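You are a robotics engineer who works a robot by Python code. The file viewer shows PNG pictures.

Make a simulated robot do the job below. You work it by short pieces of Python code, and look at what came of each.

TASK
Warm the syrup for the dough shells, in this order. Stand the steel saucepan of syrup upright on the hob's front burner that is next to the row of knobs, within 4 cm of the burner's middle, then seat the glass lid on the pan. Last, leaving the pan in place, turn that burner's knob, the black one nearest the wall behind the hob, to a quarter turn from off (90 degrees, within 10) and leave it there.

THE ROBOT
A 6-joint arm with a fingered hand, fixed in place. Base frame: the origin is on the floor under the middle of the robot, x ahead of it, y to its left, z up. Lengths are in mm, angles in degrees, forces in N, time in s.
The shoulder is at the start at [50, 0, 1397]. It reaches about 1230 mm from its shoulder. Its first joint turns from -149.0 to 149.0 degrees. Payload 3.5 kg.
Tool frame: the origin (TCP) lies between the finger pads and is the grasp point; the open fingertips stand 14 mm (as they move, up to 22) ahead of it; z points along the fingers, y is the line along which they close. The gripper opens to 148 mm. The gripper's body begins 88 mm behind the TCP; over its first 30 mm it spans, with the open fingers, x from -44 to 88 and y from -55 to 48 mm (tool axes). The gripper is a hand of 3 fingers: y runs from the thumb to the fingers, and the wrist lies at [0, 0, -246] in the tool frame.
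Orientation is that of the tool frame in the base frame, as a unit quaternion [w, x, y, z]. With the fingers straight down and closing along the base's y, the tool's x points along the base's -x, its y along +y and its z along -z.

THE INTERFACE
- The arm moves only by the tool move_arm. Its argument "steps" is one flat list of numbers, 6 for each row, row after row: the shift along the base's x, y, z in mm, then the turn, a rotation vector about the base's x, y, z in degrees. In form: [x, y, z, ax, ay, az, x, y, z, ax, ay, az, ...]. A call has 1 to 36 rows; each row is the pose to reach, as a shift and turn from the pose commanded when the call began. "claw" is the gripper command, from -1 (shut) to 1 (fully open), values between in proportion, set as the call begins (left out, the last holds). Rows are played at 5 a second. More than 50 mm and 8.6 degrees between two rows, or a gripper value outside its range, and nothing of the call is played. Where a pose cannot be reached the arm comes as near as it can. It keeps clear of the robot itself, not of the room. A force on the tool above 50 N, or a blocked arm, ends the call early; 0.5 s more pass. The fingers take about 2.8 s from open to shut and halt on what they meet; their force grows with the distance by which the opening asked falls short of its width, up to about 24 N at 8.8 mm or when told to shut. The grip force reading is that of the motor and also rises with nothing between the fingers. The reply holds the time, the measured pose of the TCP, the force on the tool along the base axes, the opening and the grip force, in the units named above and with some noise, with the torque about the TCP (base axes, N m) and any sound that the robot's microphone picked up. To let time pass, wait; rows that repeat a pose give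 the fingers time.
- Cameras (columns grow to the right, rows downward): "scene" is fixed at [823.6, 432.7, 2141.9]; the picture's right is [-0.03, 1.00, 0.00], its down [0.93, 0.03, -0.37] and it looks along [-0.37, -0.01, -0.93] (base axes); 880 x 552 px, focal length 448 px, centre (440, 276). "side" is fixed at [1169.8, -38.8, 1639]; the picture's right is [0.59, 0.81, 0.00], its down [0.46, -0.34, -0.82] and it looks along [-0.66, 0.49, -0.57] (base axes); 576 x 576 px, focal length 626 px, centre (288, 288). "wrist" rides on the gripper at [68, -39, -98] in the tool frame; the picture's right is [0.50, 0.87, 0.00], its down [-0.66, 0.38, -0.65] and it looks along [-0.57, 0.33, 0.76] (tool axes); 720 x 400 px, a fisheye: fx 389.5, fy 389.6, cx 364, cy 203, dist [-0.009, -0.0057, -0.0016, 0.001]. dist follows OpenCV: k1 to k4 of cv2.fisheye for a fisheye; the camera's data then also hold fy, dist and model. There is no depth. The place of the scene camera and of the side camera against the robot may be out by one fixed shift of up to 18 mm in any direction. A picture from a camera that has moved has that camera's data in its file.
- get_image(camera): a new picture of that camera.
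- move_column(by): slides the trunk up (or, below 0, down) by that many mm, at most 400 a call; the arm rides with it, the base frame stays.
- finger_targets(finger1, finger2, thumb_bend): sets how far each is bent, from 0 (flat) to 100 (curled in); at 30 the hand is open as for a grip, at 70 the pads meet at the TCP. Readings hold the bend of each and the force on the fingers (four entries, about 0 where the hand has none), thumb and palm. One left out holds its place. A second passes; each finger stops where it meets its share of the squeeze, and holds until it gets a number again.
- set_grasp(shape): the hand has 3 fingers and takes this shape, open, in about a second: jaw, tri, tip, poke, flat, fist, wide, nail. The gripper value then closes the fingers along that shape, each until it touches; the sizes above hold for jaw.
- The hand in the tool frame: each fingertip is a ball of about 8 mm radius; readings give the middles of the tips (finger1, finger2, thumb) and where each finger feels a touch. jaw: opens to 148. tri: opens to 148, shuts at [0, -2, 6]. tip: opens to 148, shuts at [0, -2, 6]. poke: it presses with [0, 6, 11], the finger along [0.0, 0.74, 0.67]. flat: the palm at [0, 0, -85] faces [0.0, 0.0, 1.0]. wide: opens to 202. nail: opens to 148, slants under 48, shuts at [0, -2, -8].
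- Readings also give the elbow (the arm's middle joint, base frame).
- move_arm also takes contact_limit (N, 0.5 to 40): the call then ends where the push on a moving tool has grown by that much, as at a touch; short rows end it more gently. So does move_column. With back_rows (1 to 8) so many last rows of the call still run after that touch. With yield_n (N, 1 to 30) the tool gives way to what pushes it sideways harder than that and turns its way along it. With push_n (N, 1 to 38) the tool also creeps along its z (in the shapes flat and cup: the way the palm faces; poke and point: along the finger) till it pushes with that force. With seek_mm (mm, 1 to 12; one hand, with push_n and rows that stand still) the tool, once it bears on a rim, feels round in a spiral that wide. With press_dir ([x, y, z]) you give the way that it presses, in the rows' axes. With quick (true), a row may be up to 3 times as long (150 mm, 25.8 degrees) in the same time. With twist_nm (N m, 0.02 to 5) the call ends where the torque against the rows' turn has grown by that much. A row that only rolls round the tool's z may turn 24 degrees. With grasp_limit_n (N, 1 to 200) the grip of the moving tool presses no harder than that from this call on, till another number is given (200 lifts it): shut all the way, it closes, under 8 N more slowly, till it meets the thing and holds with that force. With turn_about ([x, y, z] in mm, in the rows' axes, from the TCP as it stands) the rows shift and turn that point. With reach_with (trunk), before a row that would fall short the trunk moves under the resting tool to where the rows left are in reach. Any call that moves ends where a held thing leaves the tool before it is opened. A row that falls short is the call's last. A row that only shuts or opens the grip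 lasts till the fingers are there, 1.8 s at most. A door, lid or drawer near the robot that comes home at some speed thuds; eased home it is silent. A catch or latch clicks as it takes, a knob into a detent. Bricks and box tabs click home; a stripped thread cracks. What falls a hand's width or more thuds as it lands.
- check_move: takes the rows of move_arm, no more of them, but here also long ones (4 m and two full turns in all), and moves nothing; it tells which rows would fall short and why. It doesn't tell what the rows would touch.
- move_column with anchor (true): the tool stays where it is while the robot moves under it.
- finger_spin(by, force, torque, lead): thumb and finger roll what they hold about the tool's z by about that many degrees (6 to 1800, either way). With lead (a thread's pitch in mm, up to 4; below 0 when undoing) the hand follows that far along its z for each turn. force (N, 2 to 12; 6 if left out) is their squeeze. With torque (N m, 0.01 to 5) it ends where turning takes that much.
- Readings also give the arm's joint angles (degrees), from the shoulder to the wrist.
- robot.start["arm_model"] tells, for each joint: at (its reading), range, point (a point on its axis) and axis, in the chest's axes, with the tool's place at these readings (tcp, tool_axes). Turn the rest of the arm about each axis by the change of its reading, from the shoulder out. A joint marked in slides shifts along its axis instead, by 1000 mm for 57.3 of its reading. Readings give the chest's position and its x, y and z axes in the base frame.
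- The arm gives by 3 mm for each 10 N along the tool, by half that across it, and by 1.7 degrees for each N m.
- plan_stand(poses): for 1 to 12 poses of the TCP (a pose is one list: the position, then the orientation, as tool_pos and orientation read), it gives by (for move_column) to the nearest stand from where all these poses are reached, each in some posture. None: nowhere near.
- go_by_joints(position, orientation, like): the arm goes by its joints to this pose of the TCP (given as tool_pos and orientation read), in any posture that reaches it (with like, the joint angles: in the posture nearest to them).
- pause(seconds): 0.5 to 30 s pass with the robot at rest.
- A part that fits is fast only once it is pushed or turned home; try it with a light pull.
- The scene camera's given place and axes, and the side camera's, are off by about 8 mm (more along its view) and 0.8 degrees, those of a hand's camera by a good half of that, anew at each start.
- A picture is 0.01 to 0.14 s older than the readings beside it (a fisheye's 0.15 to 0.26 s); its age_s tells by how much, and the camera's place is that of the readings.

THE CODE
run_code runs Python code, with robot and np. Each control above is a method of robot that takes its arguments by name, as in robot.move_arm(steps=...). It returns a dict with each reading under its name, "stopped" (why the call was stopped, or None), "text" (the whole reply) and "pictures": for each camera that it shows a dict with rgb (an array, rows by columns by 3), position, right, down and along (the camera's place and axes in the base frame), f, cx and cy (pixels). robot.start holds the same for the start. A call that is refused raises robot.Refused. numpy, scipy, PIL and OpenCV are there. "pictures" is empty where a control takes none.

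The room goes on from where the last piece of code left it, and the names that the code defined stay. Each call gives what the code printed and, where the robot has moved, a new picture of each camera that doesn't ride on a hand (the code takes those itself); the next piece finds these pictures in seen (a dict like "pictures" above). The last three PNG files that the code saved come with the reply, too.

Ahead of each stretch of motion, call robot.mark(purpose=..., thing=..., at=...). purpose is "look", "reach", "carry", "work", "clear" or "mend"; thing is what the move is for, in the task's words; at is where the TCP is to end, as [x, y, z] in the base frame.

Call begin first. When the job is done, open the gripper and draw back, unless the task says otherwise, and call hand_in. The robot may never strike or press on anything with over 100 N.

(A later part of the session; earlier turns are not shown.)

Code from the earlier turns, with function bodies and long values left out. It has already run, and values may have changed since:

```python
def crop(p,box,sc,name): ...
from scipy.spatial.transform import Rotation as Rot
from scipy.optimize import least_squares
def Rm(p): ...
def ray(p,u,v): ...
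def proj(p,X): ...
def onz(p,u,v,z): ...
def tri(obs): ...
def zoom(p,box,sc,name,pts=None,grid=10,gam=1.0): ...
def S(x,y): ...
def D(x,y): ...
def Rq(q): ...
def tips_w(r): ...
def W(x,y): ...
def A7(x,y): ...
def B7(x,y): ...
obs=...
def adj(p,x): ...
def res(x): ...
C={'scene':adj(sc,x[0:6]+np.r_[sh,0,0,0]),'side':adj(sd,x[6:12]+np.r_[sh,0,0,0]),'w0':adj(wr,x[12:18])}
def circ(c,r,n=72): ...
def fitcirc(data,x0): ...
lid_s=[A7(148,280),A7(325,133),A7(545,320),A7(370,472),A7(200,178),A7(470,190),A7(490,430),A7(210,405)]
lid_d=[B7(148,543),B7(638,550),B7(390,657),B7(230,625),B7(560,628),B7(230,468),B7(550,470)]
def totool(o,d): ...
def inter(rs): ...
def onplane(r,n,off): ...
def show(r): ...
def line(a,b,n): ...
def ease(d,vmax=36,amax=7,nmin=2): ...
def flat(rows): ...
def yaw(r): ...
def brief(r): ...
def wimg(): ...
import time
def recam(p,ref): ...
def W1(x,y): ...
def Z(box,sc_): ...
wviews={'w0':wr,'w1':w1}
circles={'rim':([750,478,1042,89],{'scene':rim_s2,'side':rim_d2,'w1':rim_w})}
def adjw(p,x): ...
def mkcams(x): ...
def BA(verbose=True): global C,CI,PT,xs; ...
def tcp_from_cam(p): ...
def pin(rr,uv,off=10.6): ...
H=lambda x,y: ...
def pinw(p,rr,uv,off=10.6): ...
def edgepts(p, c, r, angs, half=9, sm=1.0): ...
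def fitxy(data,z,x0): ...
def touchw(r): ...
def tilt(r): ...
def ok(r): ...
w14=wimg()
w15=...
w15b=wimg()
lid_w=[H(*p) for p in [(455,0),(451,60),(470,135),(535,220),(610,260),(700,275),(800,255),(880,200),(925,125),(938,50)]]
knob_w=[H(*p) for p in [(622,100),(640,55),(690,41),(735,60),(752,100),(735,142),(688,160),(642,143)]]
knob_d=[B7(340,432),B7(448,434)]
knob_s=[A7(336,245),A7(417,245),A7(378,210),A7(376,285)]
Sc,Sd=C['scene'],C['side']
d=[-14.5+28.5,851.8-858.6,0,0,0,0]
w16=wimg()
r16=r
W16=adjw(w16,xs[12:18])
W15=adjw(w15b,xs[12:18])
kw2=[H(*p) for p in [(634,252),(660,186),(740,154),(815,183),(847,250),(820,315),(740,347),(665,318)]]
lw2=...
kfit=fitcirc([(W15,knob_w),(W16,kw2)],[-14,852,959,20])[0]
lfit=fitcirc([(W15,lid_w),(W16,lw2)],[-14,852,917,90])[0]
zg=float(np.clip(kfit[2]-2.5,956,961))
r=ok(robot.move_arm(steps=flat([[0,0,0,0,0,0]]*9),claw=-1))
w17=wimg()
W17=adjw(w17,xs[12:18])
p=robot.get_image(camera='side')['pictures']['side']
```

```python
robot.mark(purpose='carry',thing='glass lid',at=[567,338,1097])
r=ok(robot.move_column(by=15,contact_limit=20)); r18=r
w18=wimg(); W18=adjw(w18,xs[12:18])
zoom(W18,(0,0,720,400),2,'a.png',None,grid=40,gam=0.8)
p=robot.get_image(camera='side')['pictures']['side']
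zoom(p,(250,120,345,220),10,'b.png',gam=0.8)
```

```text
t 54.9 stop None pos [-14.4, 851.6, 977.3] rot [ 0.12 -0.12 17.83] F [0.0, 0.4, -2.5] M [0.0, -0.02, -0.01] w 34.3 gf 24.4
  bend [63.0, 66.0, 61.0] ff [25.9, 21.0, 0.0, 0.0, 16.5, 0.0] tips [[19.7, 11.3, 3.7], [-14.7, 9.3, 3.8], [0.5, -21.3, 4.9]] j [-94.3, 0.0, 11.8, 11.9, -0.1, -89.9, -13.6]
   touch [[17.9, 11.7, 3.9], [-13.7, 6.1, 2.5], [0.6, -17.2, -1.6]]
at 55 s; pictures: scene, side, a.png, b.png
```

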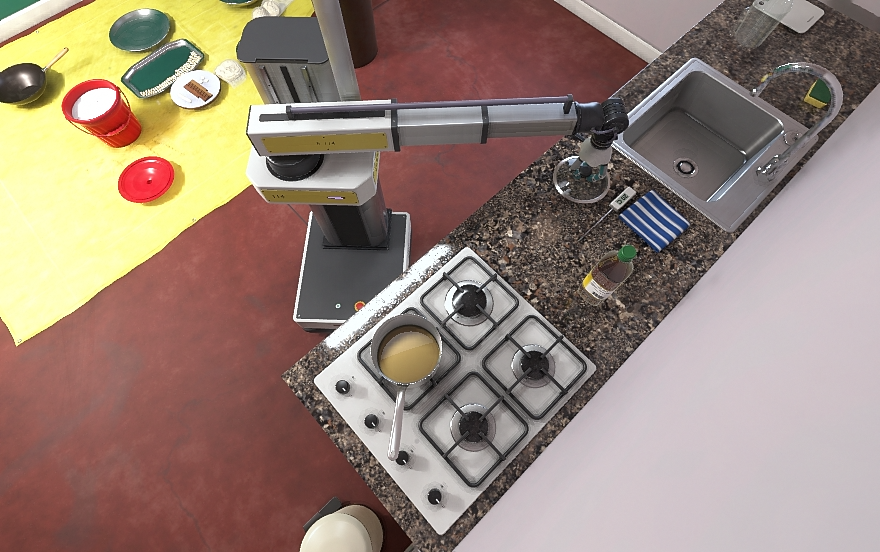

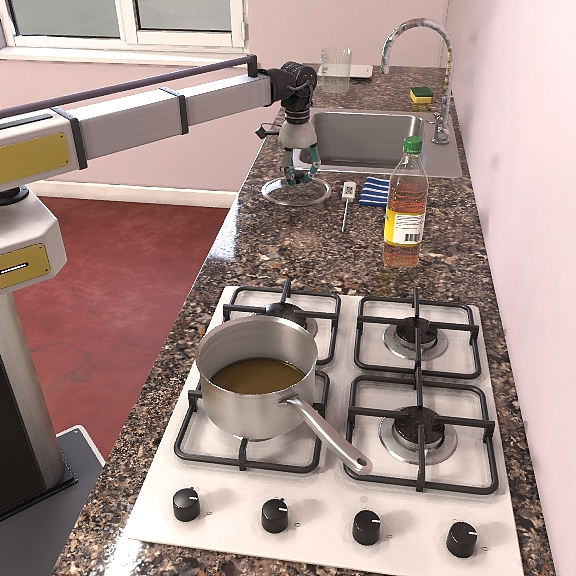

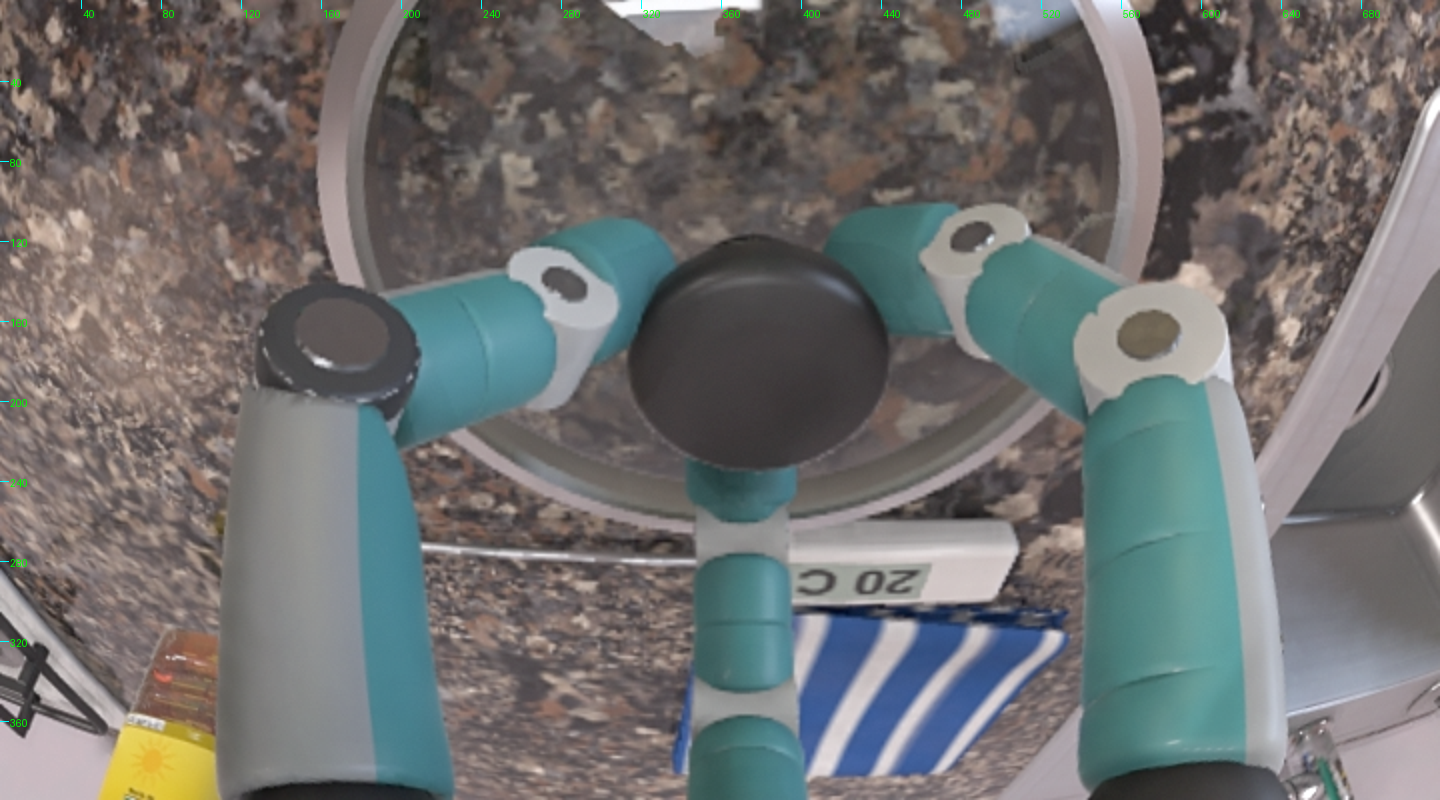

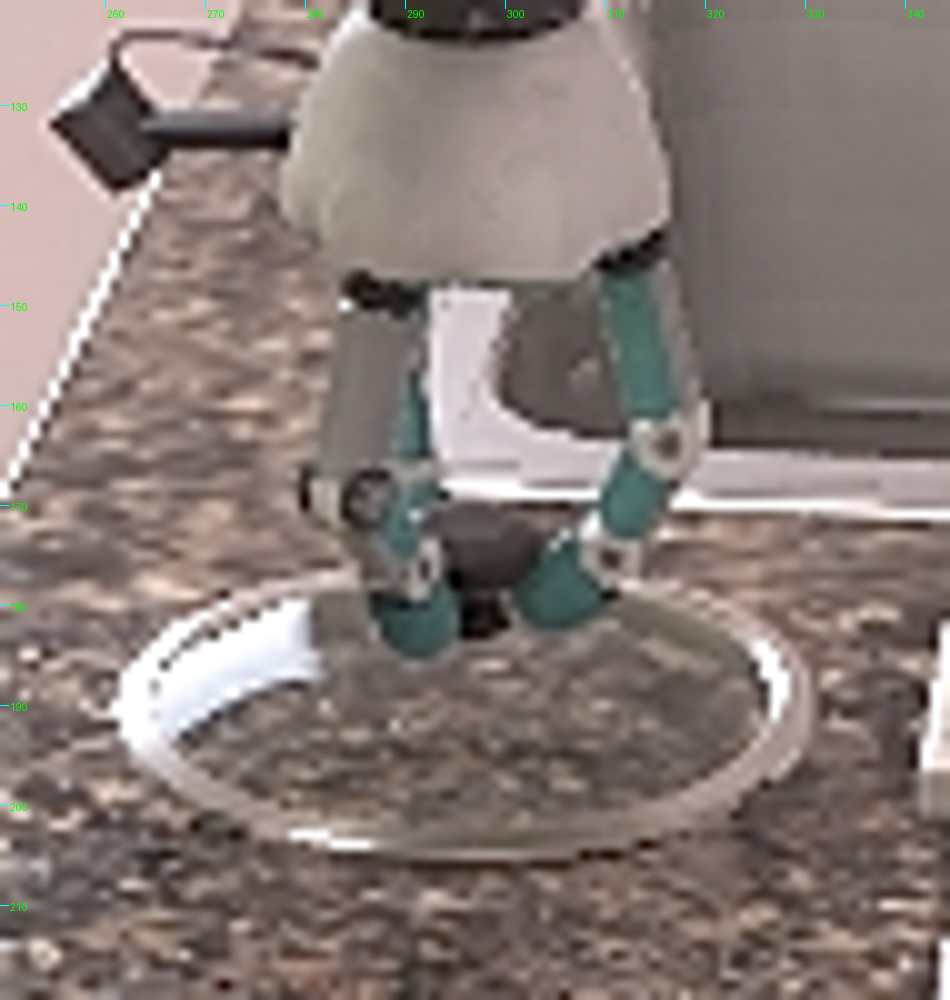

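```python
def fit3d(data,x0,R,prior=None):
    # x: centre(3), tilt rotvec (2, deg)
    def f(x):
        n=Rot.from_rotvec(np.radians([x[3],x[4],0])).apply([0,0,1]); r=[]
        for p,pts,wt in data:
            for u,v in pts:
                o,d=ray(p,u,v); X=o+d*((x[:3]-o)@n)/(d@n); r.append(wt*(np.linalg.norm(X-x[:3])-R))
        if prior is not None: r+=list(prior(x,n))
        return r
    so=least_squares(f,x0); return so.x,so.fun,np.sqrt(np.diag(np.linalg.inv(so.jac.T@so.jac)))*0.3
def circ3(x,R,n=72):
    return x[:3]+Rot.from_rotvec(np.radians([x[3],x[4],0])).apply(circ([0,0,0],R,n))
lw3=[H(*p) for p in [(358,0),(330,70),(317,170),(333,270),(452,442),(540,490),(680,530),(820,530),(950,485),(1045,415),(1143,275),(1163,170),(1152,70),(1126,0)]]
kw3=[H(*p) for p in [(629,355),(655,288),(700,254),(820,258),(865,290),(889,355),(860,425),(760,471),(660,428)]]
kk=fit3d([(W18,kw3,1)],[-15,852,983,0,0],20.13,prior=lambda x,n:[x[3],x[4]]); print('knob',kk[0])
x_,e_,sd_=fit3d([(W18,lw3,1)],[-15,852,938,0,0],89.5); print(x_,e_,sd_)
x2,e_,sd_=fit3d([(W18,lw3,1)],[-15,852,938,0,0],89.5,prior=lambda x,n:0.3*(x[:3]+n*44.5-kk[0][:3])); print(x2,e_,sd_)
print('check at rest',fit3d([(W16,lw2,1)],[-15,852,920,0,0],89.5)[0])
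print(tcp_from_cam(w18))
zoom(recam(seen['side'],Sd),(180,300,400,490),6,'a.png')
zoom(recam(seen['scene'],Sc),(360,300,460,400),10,'b.png')
W14=adjw(w14,xs[12:18]); zoom(W14,(0,0,720,400),2,'c.png',proj(W14,circ([567,338,1048],89.5)),grid=40)
```

```text
knob [-17.   849.53 985.86   0.54  -0.28]
[-12.99 852.72 940.41  -0.39  -0.06] [-0.12 -0.09 -0.08  0.18  1.01 -0.99 -0.75  1.06  0.29 -0.86  0.27  0.   -0.02  0.06] [0.39 0.37 0.21 0.33 0.33]
[-13.9  851.91 940.06   0.27  -0.8 ] [-0.44 -0.22  0.02  0.43  1.13 -1.   -0.96  0.83  0.29 -0.65  0.52  0.08 -0.2  -0.31  0.74  0.65 -0.39] [0.33 0.32 0.19 0.29 0.29]
check at rest [-18.17 849.26 919.9    1.77  -3.04]
[-13.07 851.39 976.86]
at 55 s; pictures: a.png, b.png, c.png
```

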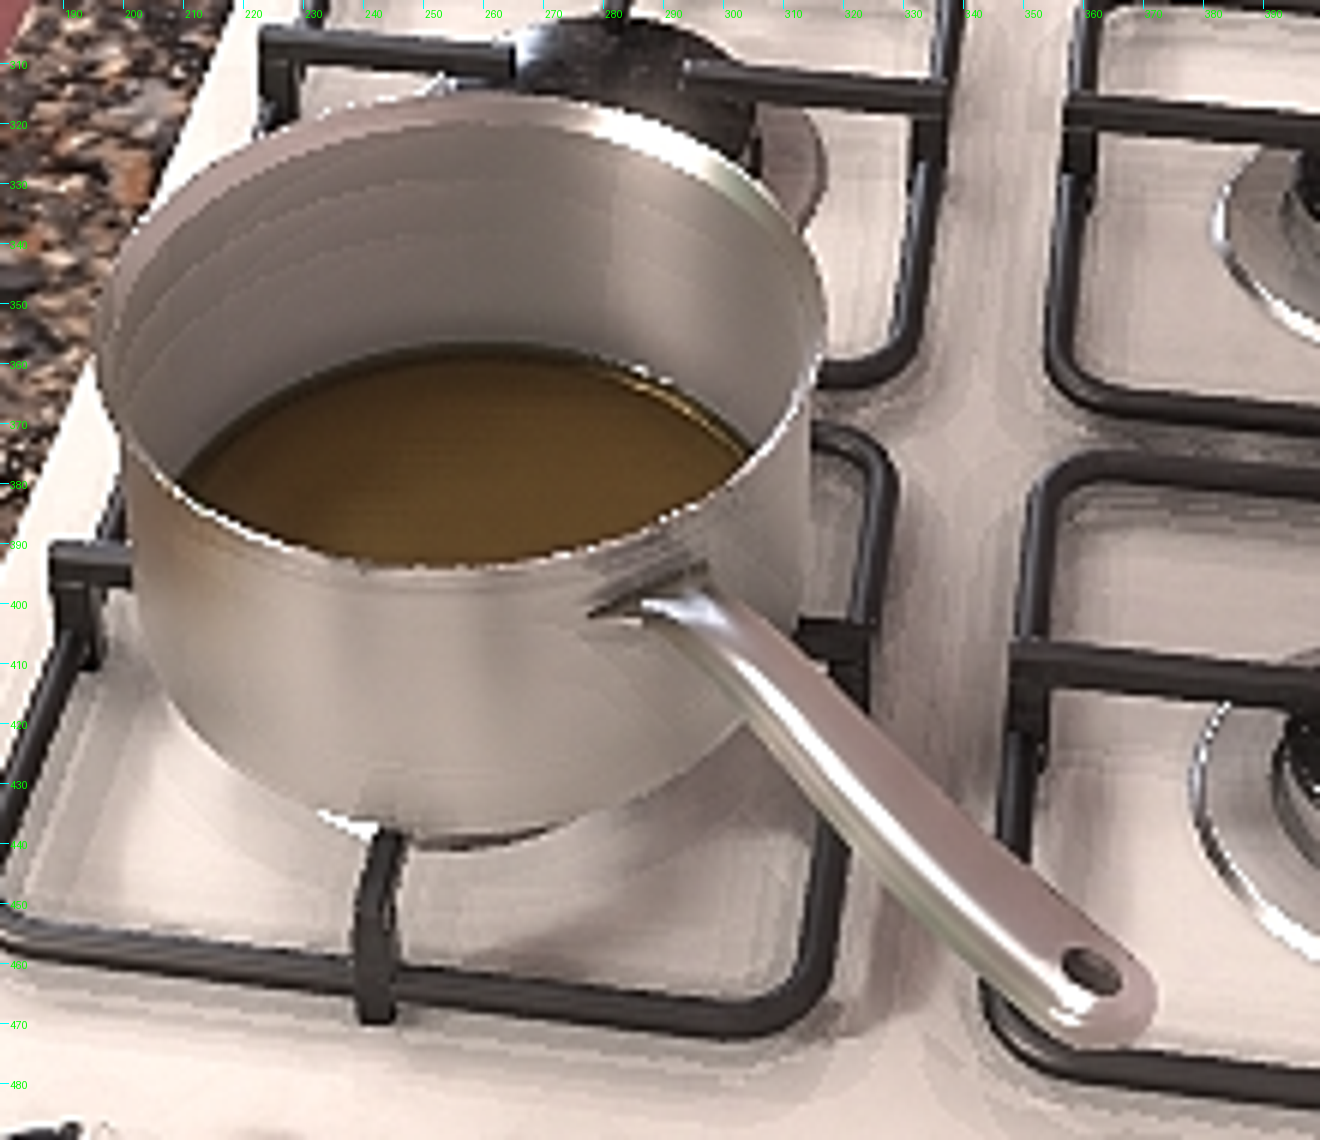

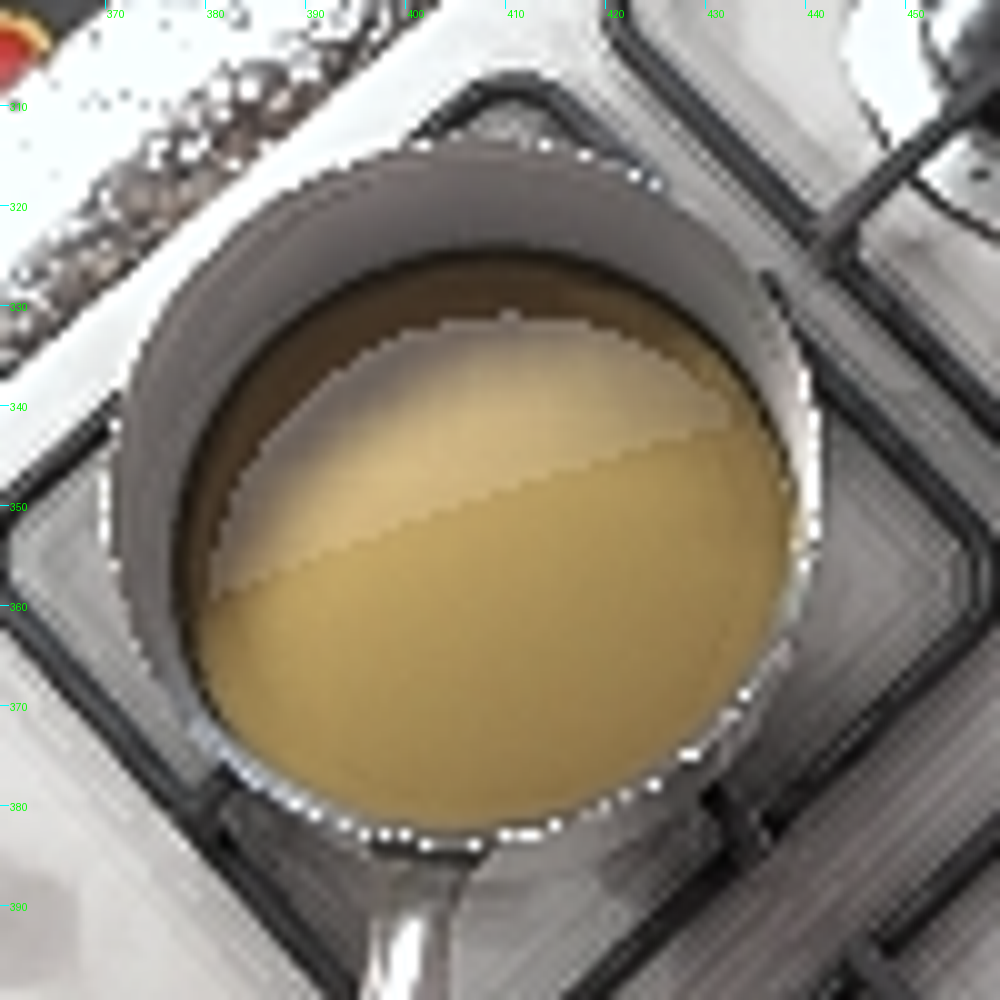

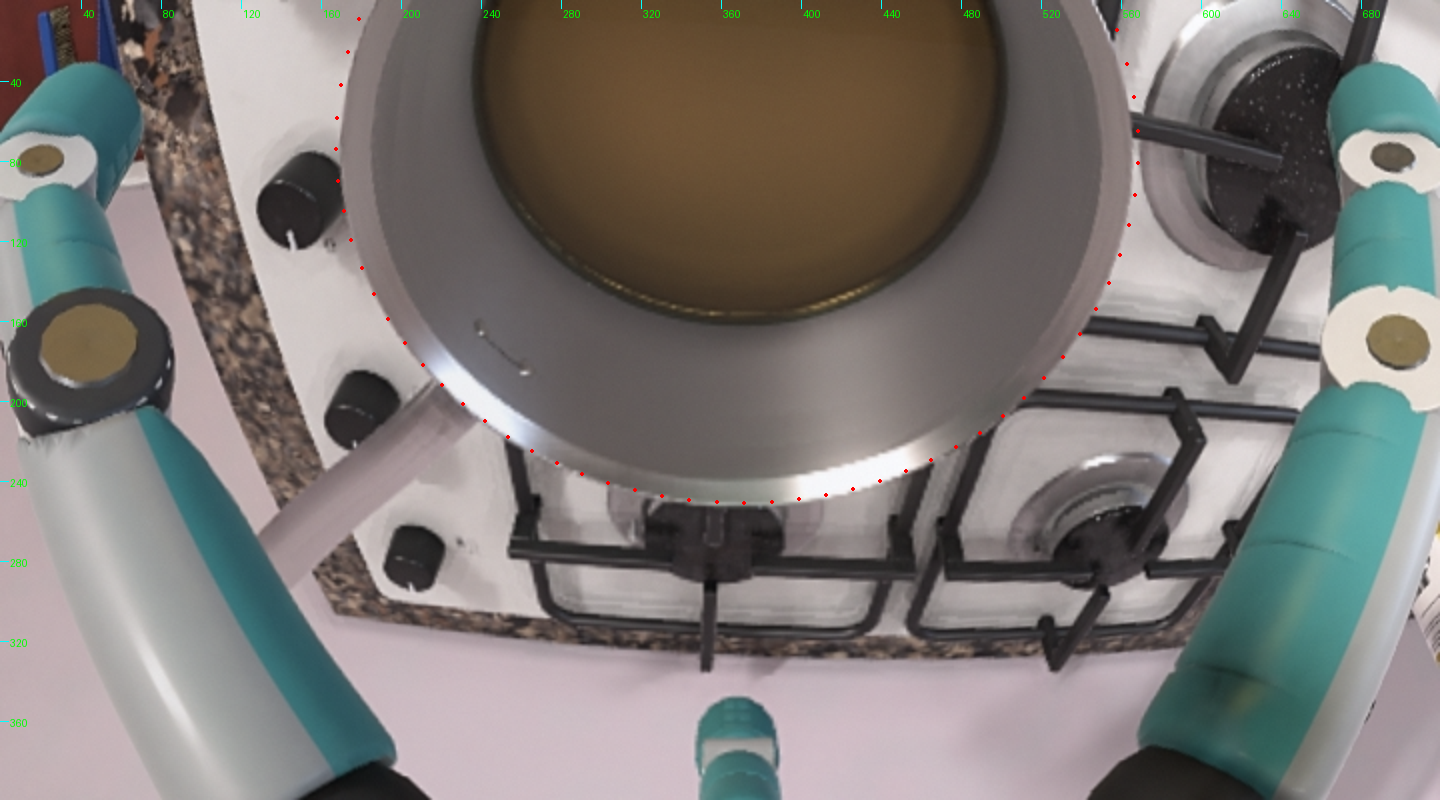

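```python
za=Z((180,300),6); zb10=Z((360,300),10)
rd=[za(*p) for p in [(94,340),(140,228),(280,128),(490,93),(690,140),(795,230),(827,330),(760,455),(620,545),(440,572),(280,552),(160,482)]]
rs=[zb10(*p) for p in [(100,490),(140,335),(270,192),(490,137),(660,178),(790,320),(823,480),(750,700),(620,808),(450,852),(260,795),(140,640)]]
rw14=[H(*p) for p in [(365,15),(340,140),(362,260),(440,380),(560,465),(740,504),(900,472),(1020,395),(1100,290),(1133,150),(1105,15)]]
pf,e=fitcirc([(Sd,rd),(Sc,rs),(W14,rw14)],[567,338,1048,89]); print(pf,np.abs(e).max())
print(fitxy([(Sd,rd)],1048,[567,338,89]),fitxy([(Sc,rs)],1048,[567,338,89]),fitxy([(W14,rw14)],1048,[567,338,89]))
r=ok(robot.move_column(by=1128-r18['tool_pos'][2]))
d=[pf[0]-r['tool_pos'][0],pf[1]-r['tool_pos'][1],0,0,0,0]
rows=ease(d,vmax=29)
ck=robot.check_move(steps=flat(rows))['text']; print(ck)
if ck.startswith('every'):
    r=ok(robot.move_arm(steps=flat(rows))); r19=r
    time.sleep(0.4); w19=wimg(); W19=adjw(w19,xs[12:18])
    zoom(W19,(0,0,720,400),2,'a.png',proj(W19,circ(pf[:3],pf[3])),grid=40,gam=0.8)
    p19=recam(robot.get_image(camera='side')['pictures']['side'],Sd)
    zoom(p19,(170,250,350,440),7,'b.png')
    q19=recam(robot.get_image(camera='scene')['pictures']['scene'],Sc)
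    zoom(q19,(355,295,455,400),10,'c.png')
```

```text
[ 567.65  338.84 1047.21   89.37] 1.9831567099198253
(array([568.35, 338.74,  88.89]), np.float64(1.1602256174843717)) (array([567.65, 338.93,  90.  ]), np.float64(1.9694309091734823)) (array([567.68, 338.29,  88.52]), np.float64(0.8761192363961925))
t 57.1 stop None pos [-12.7, 852.9, 1128.1] rot [ 0.12 -0.12 17.83] F [0.3, -0.5, -2.5] M [-0.01, 0.01, -0.03] w 34.2 gf 24.1
  bend [63.0, 66.0, 61.0] ff [26.4, 21.4, 0.0, 0.0, 17.0, 0.1] tips [[19.7, 11.3, 3.7], [-14.7, 9.3, 3.8], [0.5, -21.3, 4.9]] j [-94.3, 0.0, 11.8, 11.9, -0.1, -89.9, -13.5]
   touch [[17.4, 11.5, 4.4], [-14.4, 7.4, 2.9], [0.2, -18.6, -1.4]]
every row is in reach
fingertips at the last pose, as now bent (base frame): [[543.0, 342.0, 1123.0], [577.0, 351.0, 1123.0], [572.0, 318.0, 1123.0]]
t 63.9 stop None pos [567.3, 337.8, 1128.5] rot [ 0.23 -0.12 17.83] F [-0.1, -0.2, -2.2] M [-0.01, -0.03, 0.01] w 33.8 gf 24.2
  bend [63.0, 66.0, 61.0] ff [29.1, 25.1, 0.0, 0.0, 24.5, 0.0] tips [[19.7, 11.3, 3.7], [-15.7, 7.7, 4.3], [0.5, -21.3, 4.9]] j [-33.2, 0.0, 5.0, 5.1, 0.0, -89.9, -74.7]
   touch [[18.4, 10.6, 3.9], [-13.5, 7.0, 3.9], [0.8, -20.6, 2.7]]
   joints allow a turn about the tool's z of [240.0, -90.0]
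at 64 s; pictures: scene, side, a.png, b.png, c.png
```

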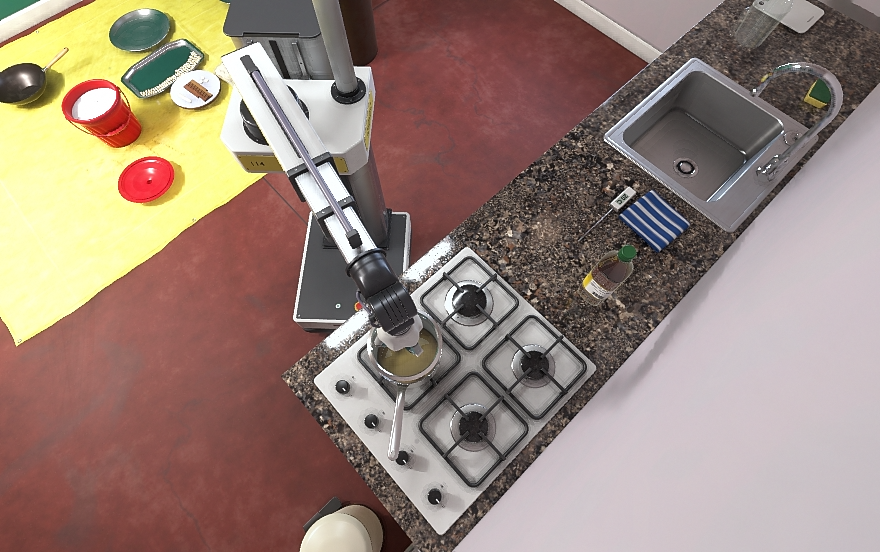

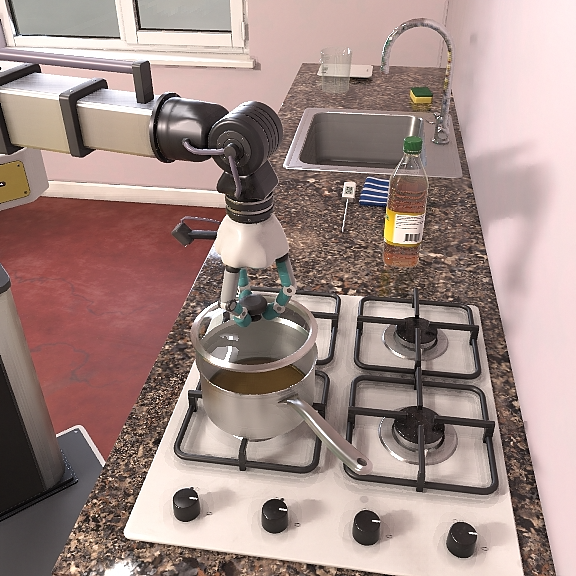

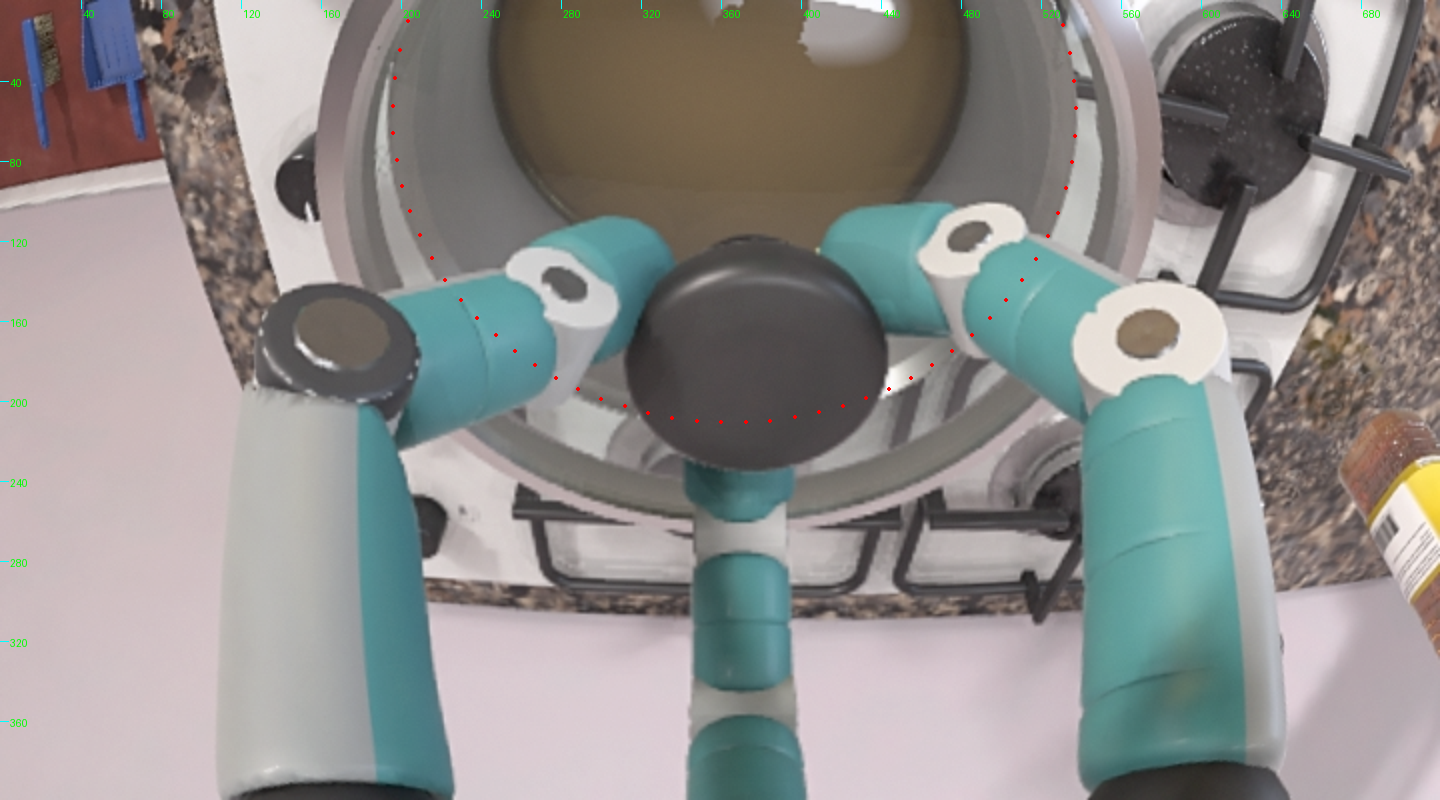

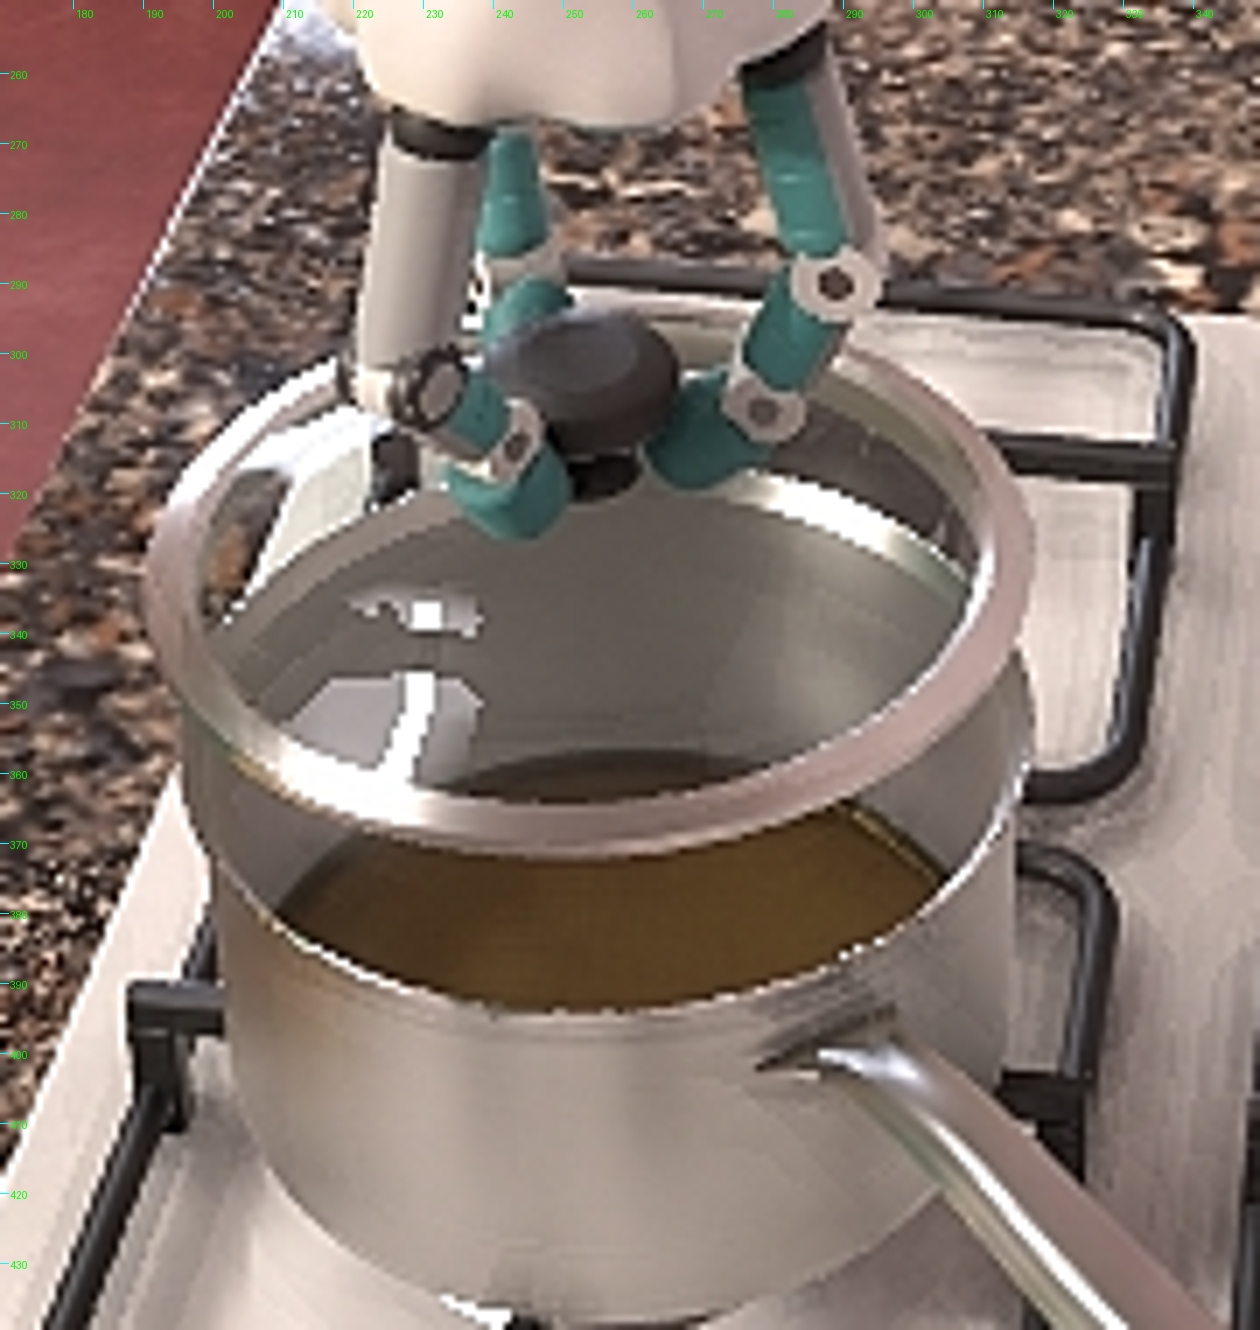

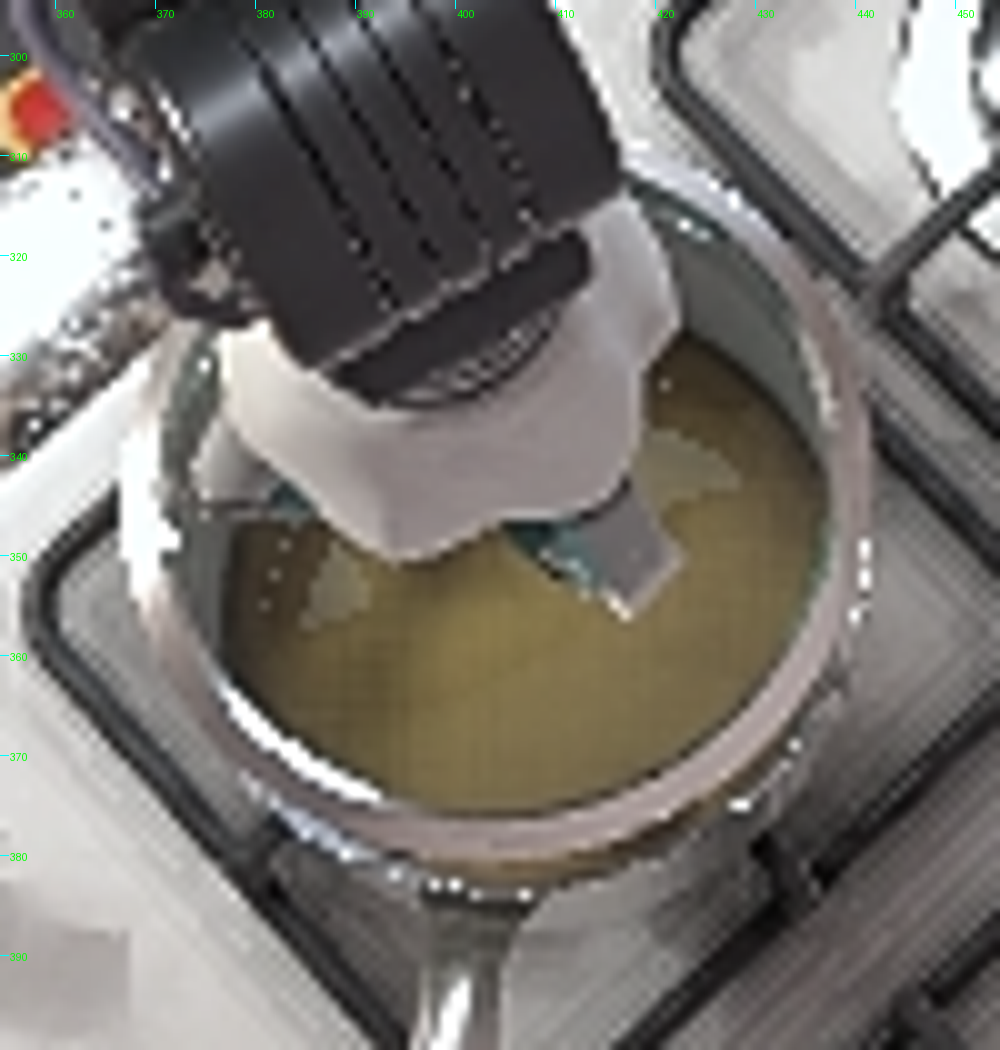

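```python
z7=Z((170,250),7); z10=Z((355,295),10)
ld=[z7(*p) for p in [(144,575),(175,480),(260,400),(335,355),(860,345),(970,420),(1036,550),(990,680),(860,790),(700,845),(560,857),(400,835),(260,780),(175,680)]]
ls=[z10(*p) for p in [(118,480),(140,370),(640,140),(760,205),(850,340),(873,480),(835,650),(740,775),(620,842),(480,862),(330,825),(220,740),(140,610)]]
lw4=[H(*p) for p in [(358,0),(328,70),(315,170),(331,270),(450,442),(540,490),(680,528),(820,528),(950,483),(1045,413),(1141,275),(1161,170),(1151,70),(1126,0)]]
for nm,data in [('all',[(Sd,ld,1),(Sc,ls,.6),(W19,lw4,1.3)]),('fixed',[(Sd,ld,1),(Sc,ls,.6)]),('wrist',[(W19,lw4,1)])]:
    x_,e_,sd_=fit3d(data,[567,338,1090,0,0],90); print(nm,x_,np.abs(e_).max(),sd_)
print('pan',fit3d([(Sd,rd,1),(Sc,rs,.6),(W14,rw14,1.3)],[567,338,1048,0,0],89.3)[0],fit3d([(Sd,rd,1),(Sc,rs,.6)],[567,338,1048,0,0],89.3)[0])
```

```text
all [ 567.26  337.71 1091.95    0.92    0.24] 3.2359143586420687 [0.08 0.08 0.08 0.07 0.07]
fixed [ 565.05  338.69 1089.06    0.47    0.7 ] 1.6221893174285156 [0.18 0.13 0.19 0.11 0.09]
wrist [ 566.86  339.5  1093.26   -1.02    0.08] 1.186660017060177 [0.38 0.36 0.21 0.31 0.32]
pan [ 567.68  338.87 1047.14   -0.12   -0.11] [ 567.6   339.07 1047.33    0.12   -0.05]
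at 64 s; pictures: none, as the robot has not moved
```

```python
robot.mark(purpose='carry',thing='glass lid',at=[567.5,338.5,1087])
r=robot.move_column(by=-48,contact_limit=5); brief(r); r20=r
w20=wimg(); W20=adjw(w20,xs[12:18])
zoom(W20,(0,0,720,400),2,'a.png',proj(W20,circ(pf[:3],pf[3])),grid=40,gam=0.8)
p20=recam(robot.get_image(camera='side')['pictures']['side'],Sd)
zoom(p20,(170,270,350,450),7,'b.png',proj(Sd,circ(pf[:3],pf[3])))
```

```text
t 66.8 stop the force on the tool changed by as much as was asked; the commanded pose is now the measured one pos [568.2, 338.9, 1093.8] rot [ 0.12 -0.12 17.83] F [-1.3, -1.2, -3.5] M [-0.04, -0.02, -0.03] w 34.6 gf 24.1
  bend [63.0, 66.0, 61.0] ff [34.4, 30.5, 0.0, 0.0, 27.4, 0.0] tips [[19.0, 10.5, 2.8], [-15.7, 7.7, 4.3], [0.5, -21.3, 4.9]] j [-33.2, 0.0, 5.1, 5.1, 0.0, -89.9, -74.7]
   touch [[17.8, 10.2, 3.1], [-13.6, 8.5, 4.8], [1.4, -20.5, 2.2]]
at 67 s; pictures: scene, side, a.png, b.png
```

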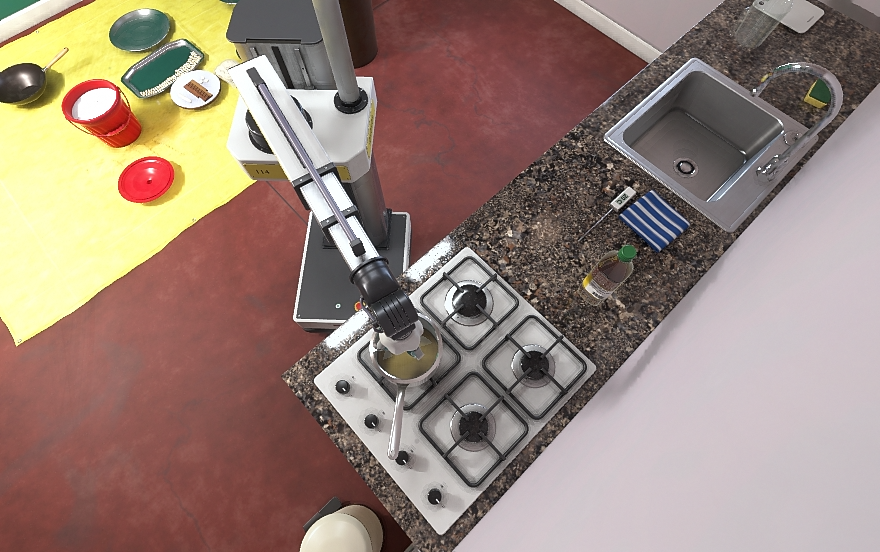

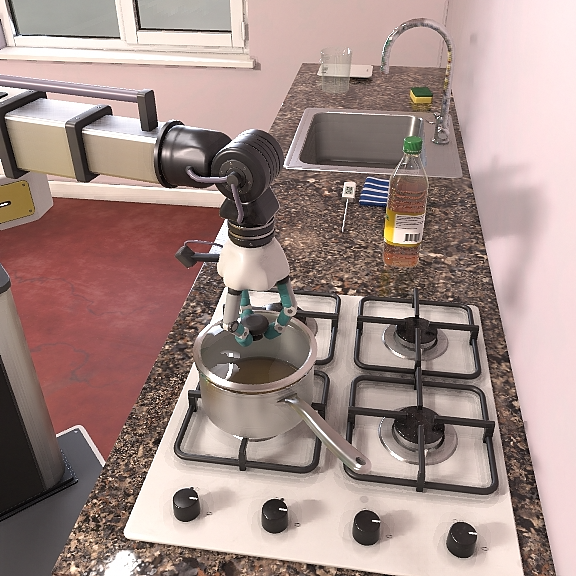

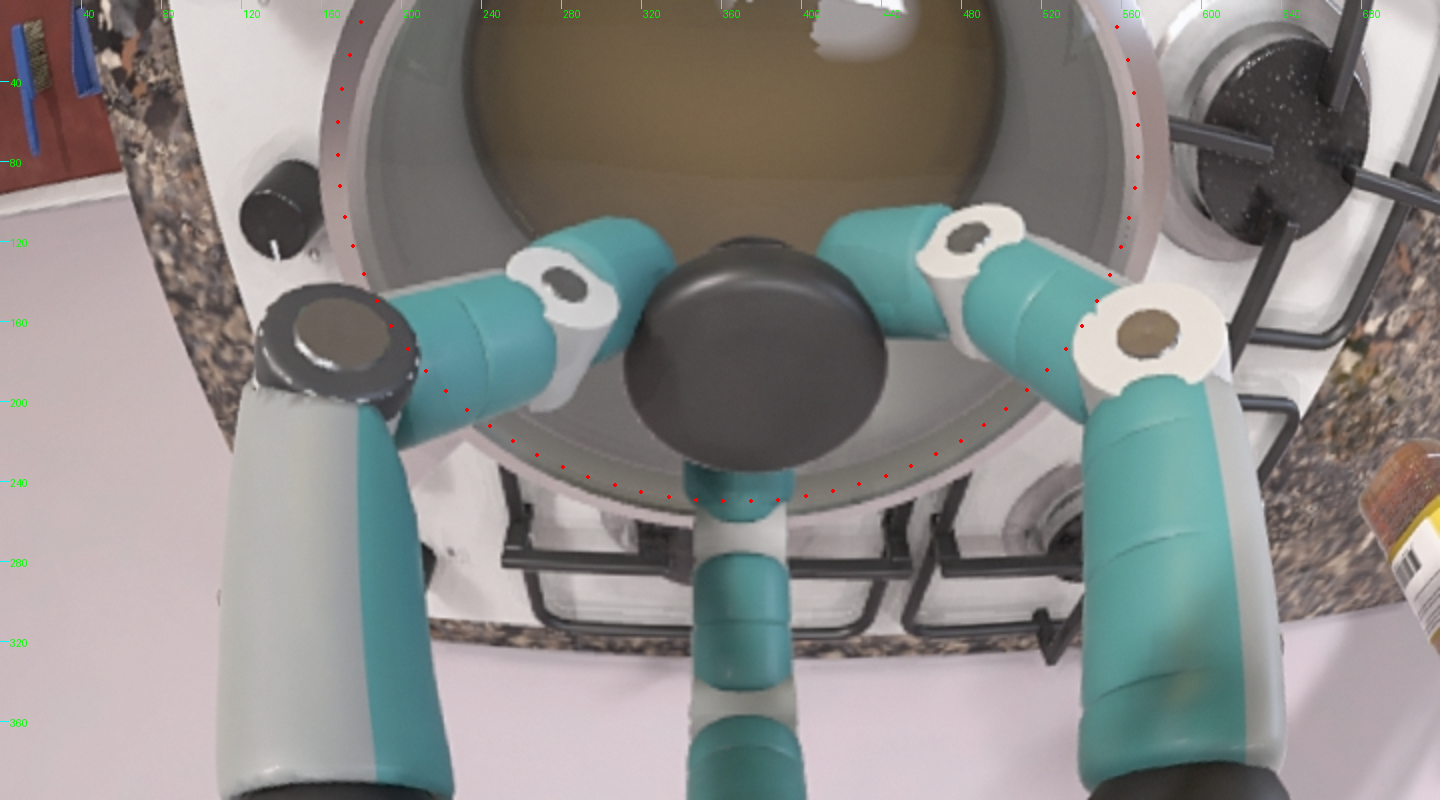

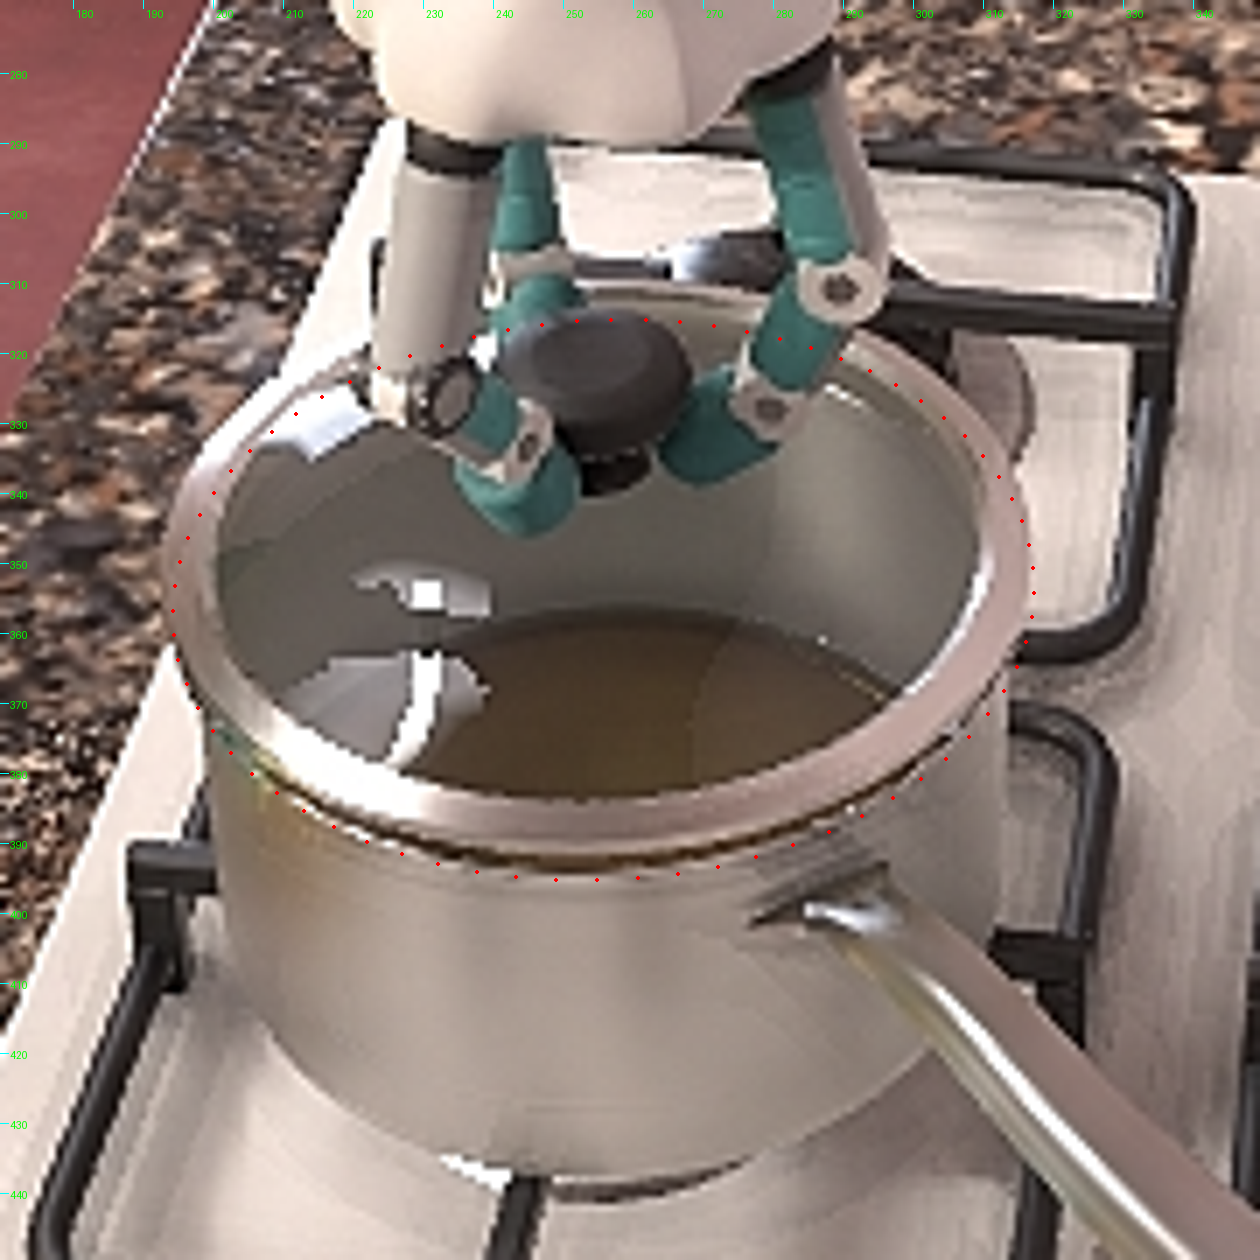

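```python
r=robot.move_column(by=-8,contact_limit=9); brief(r); r21=r
w21=wimg(); W21=adjw(w21,xs[12:18])
zoom(W21,(0,0,720,400),2,'a.png',proj(W21,circ(pf[:3],pf[3])),grid=40,gam=0.8)
p21=recam(robot.get_image(camera='side')['pictures']['side'],Sd)
zoom(p21,(170,270,350,450),7,'b.png',proj(Sd,circ(pf[:3],pf[3])))
```

```text
t 67.9 stop the force on the tool changed by as much as was asked; the commanded pose is now the measured one pos [565.5, 337.6, 1091.1] rot [ 0.12 -0.12 17.83] F [1.7, -1.3, -2.3] M [-0.03, -0.06, -0.01] w 34.7 gf 24.1
  bend [63.0, 66.0, 61.0] ff [39.4, 32.3, 0.0, 0.0, 26.4, 0.0] tips [[19.6, 10.6, 3.0], [-15.4, 7.8, 3.3], [0.5, -21.3, 4.9]] j [-33.2, 0.0, 5.0, 5.1, 0.0, -89.9, -74.7]
   touch [[17.0, 9.8, 4.5], [-12.9, 7.6, 3.5], [2.2, -20.6, 1.4]]
at 68 s; pictures: scene, side, a.png, b.png
```

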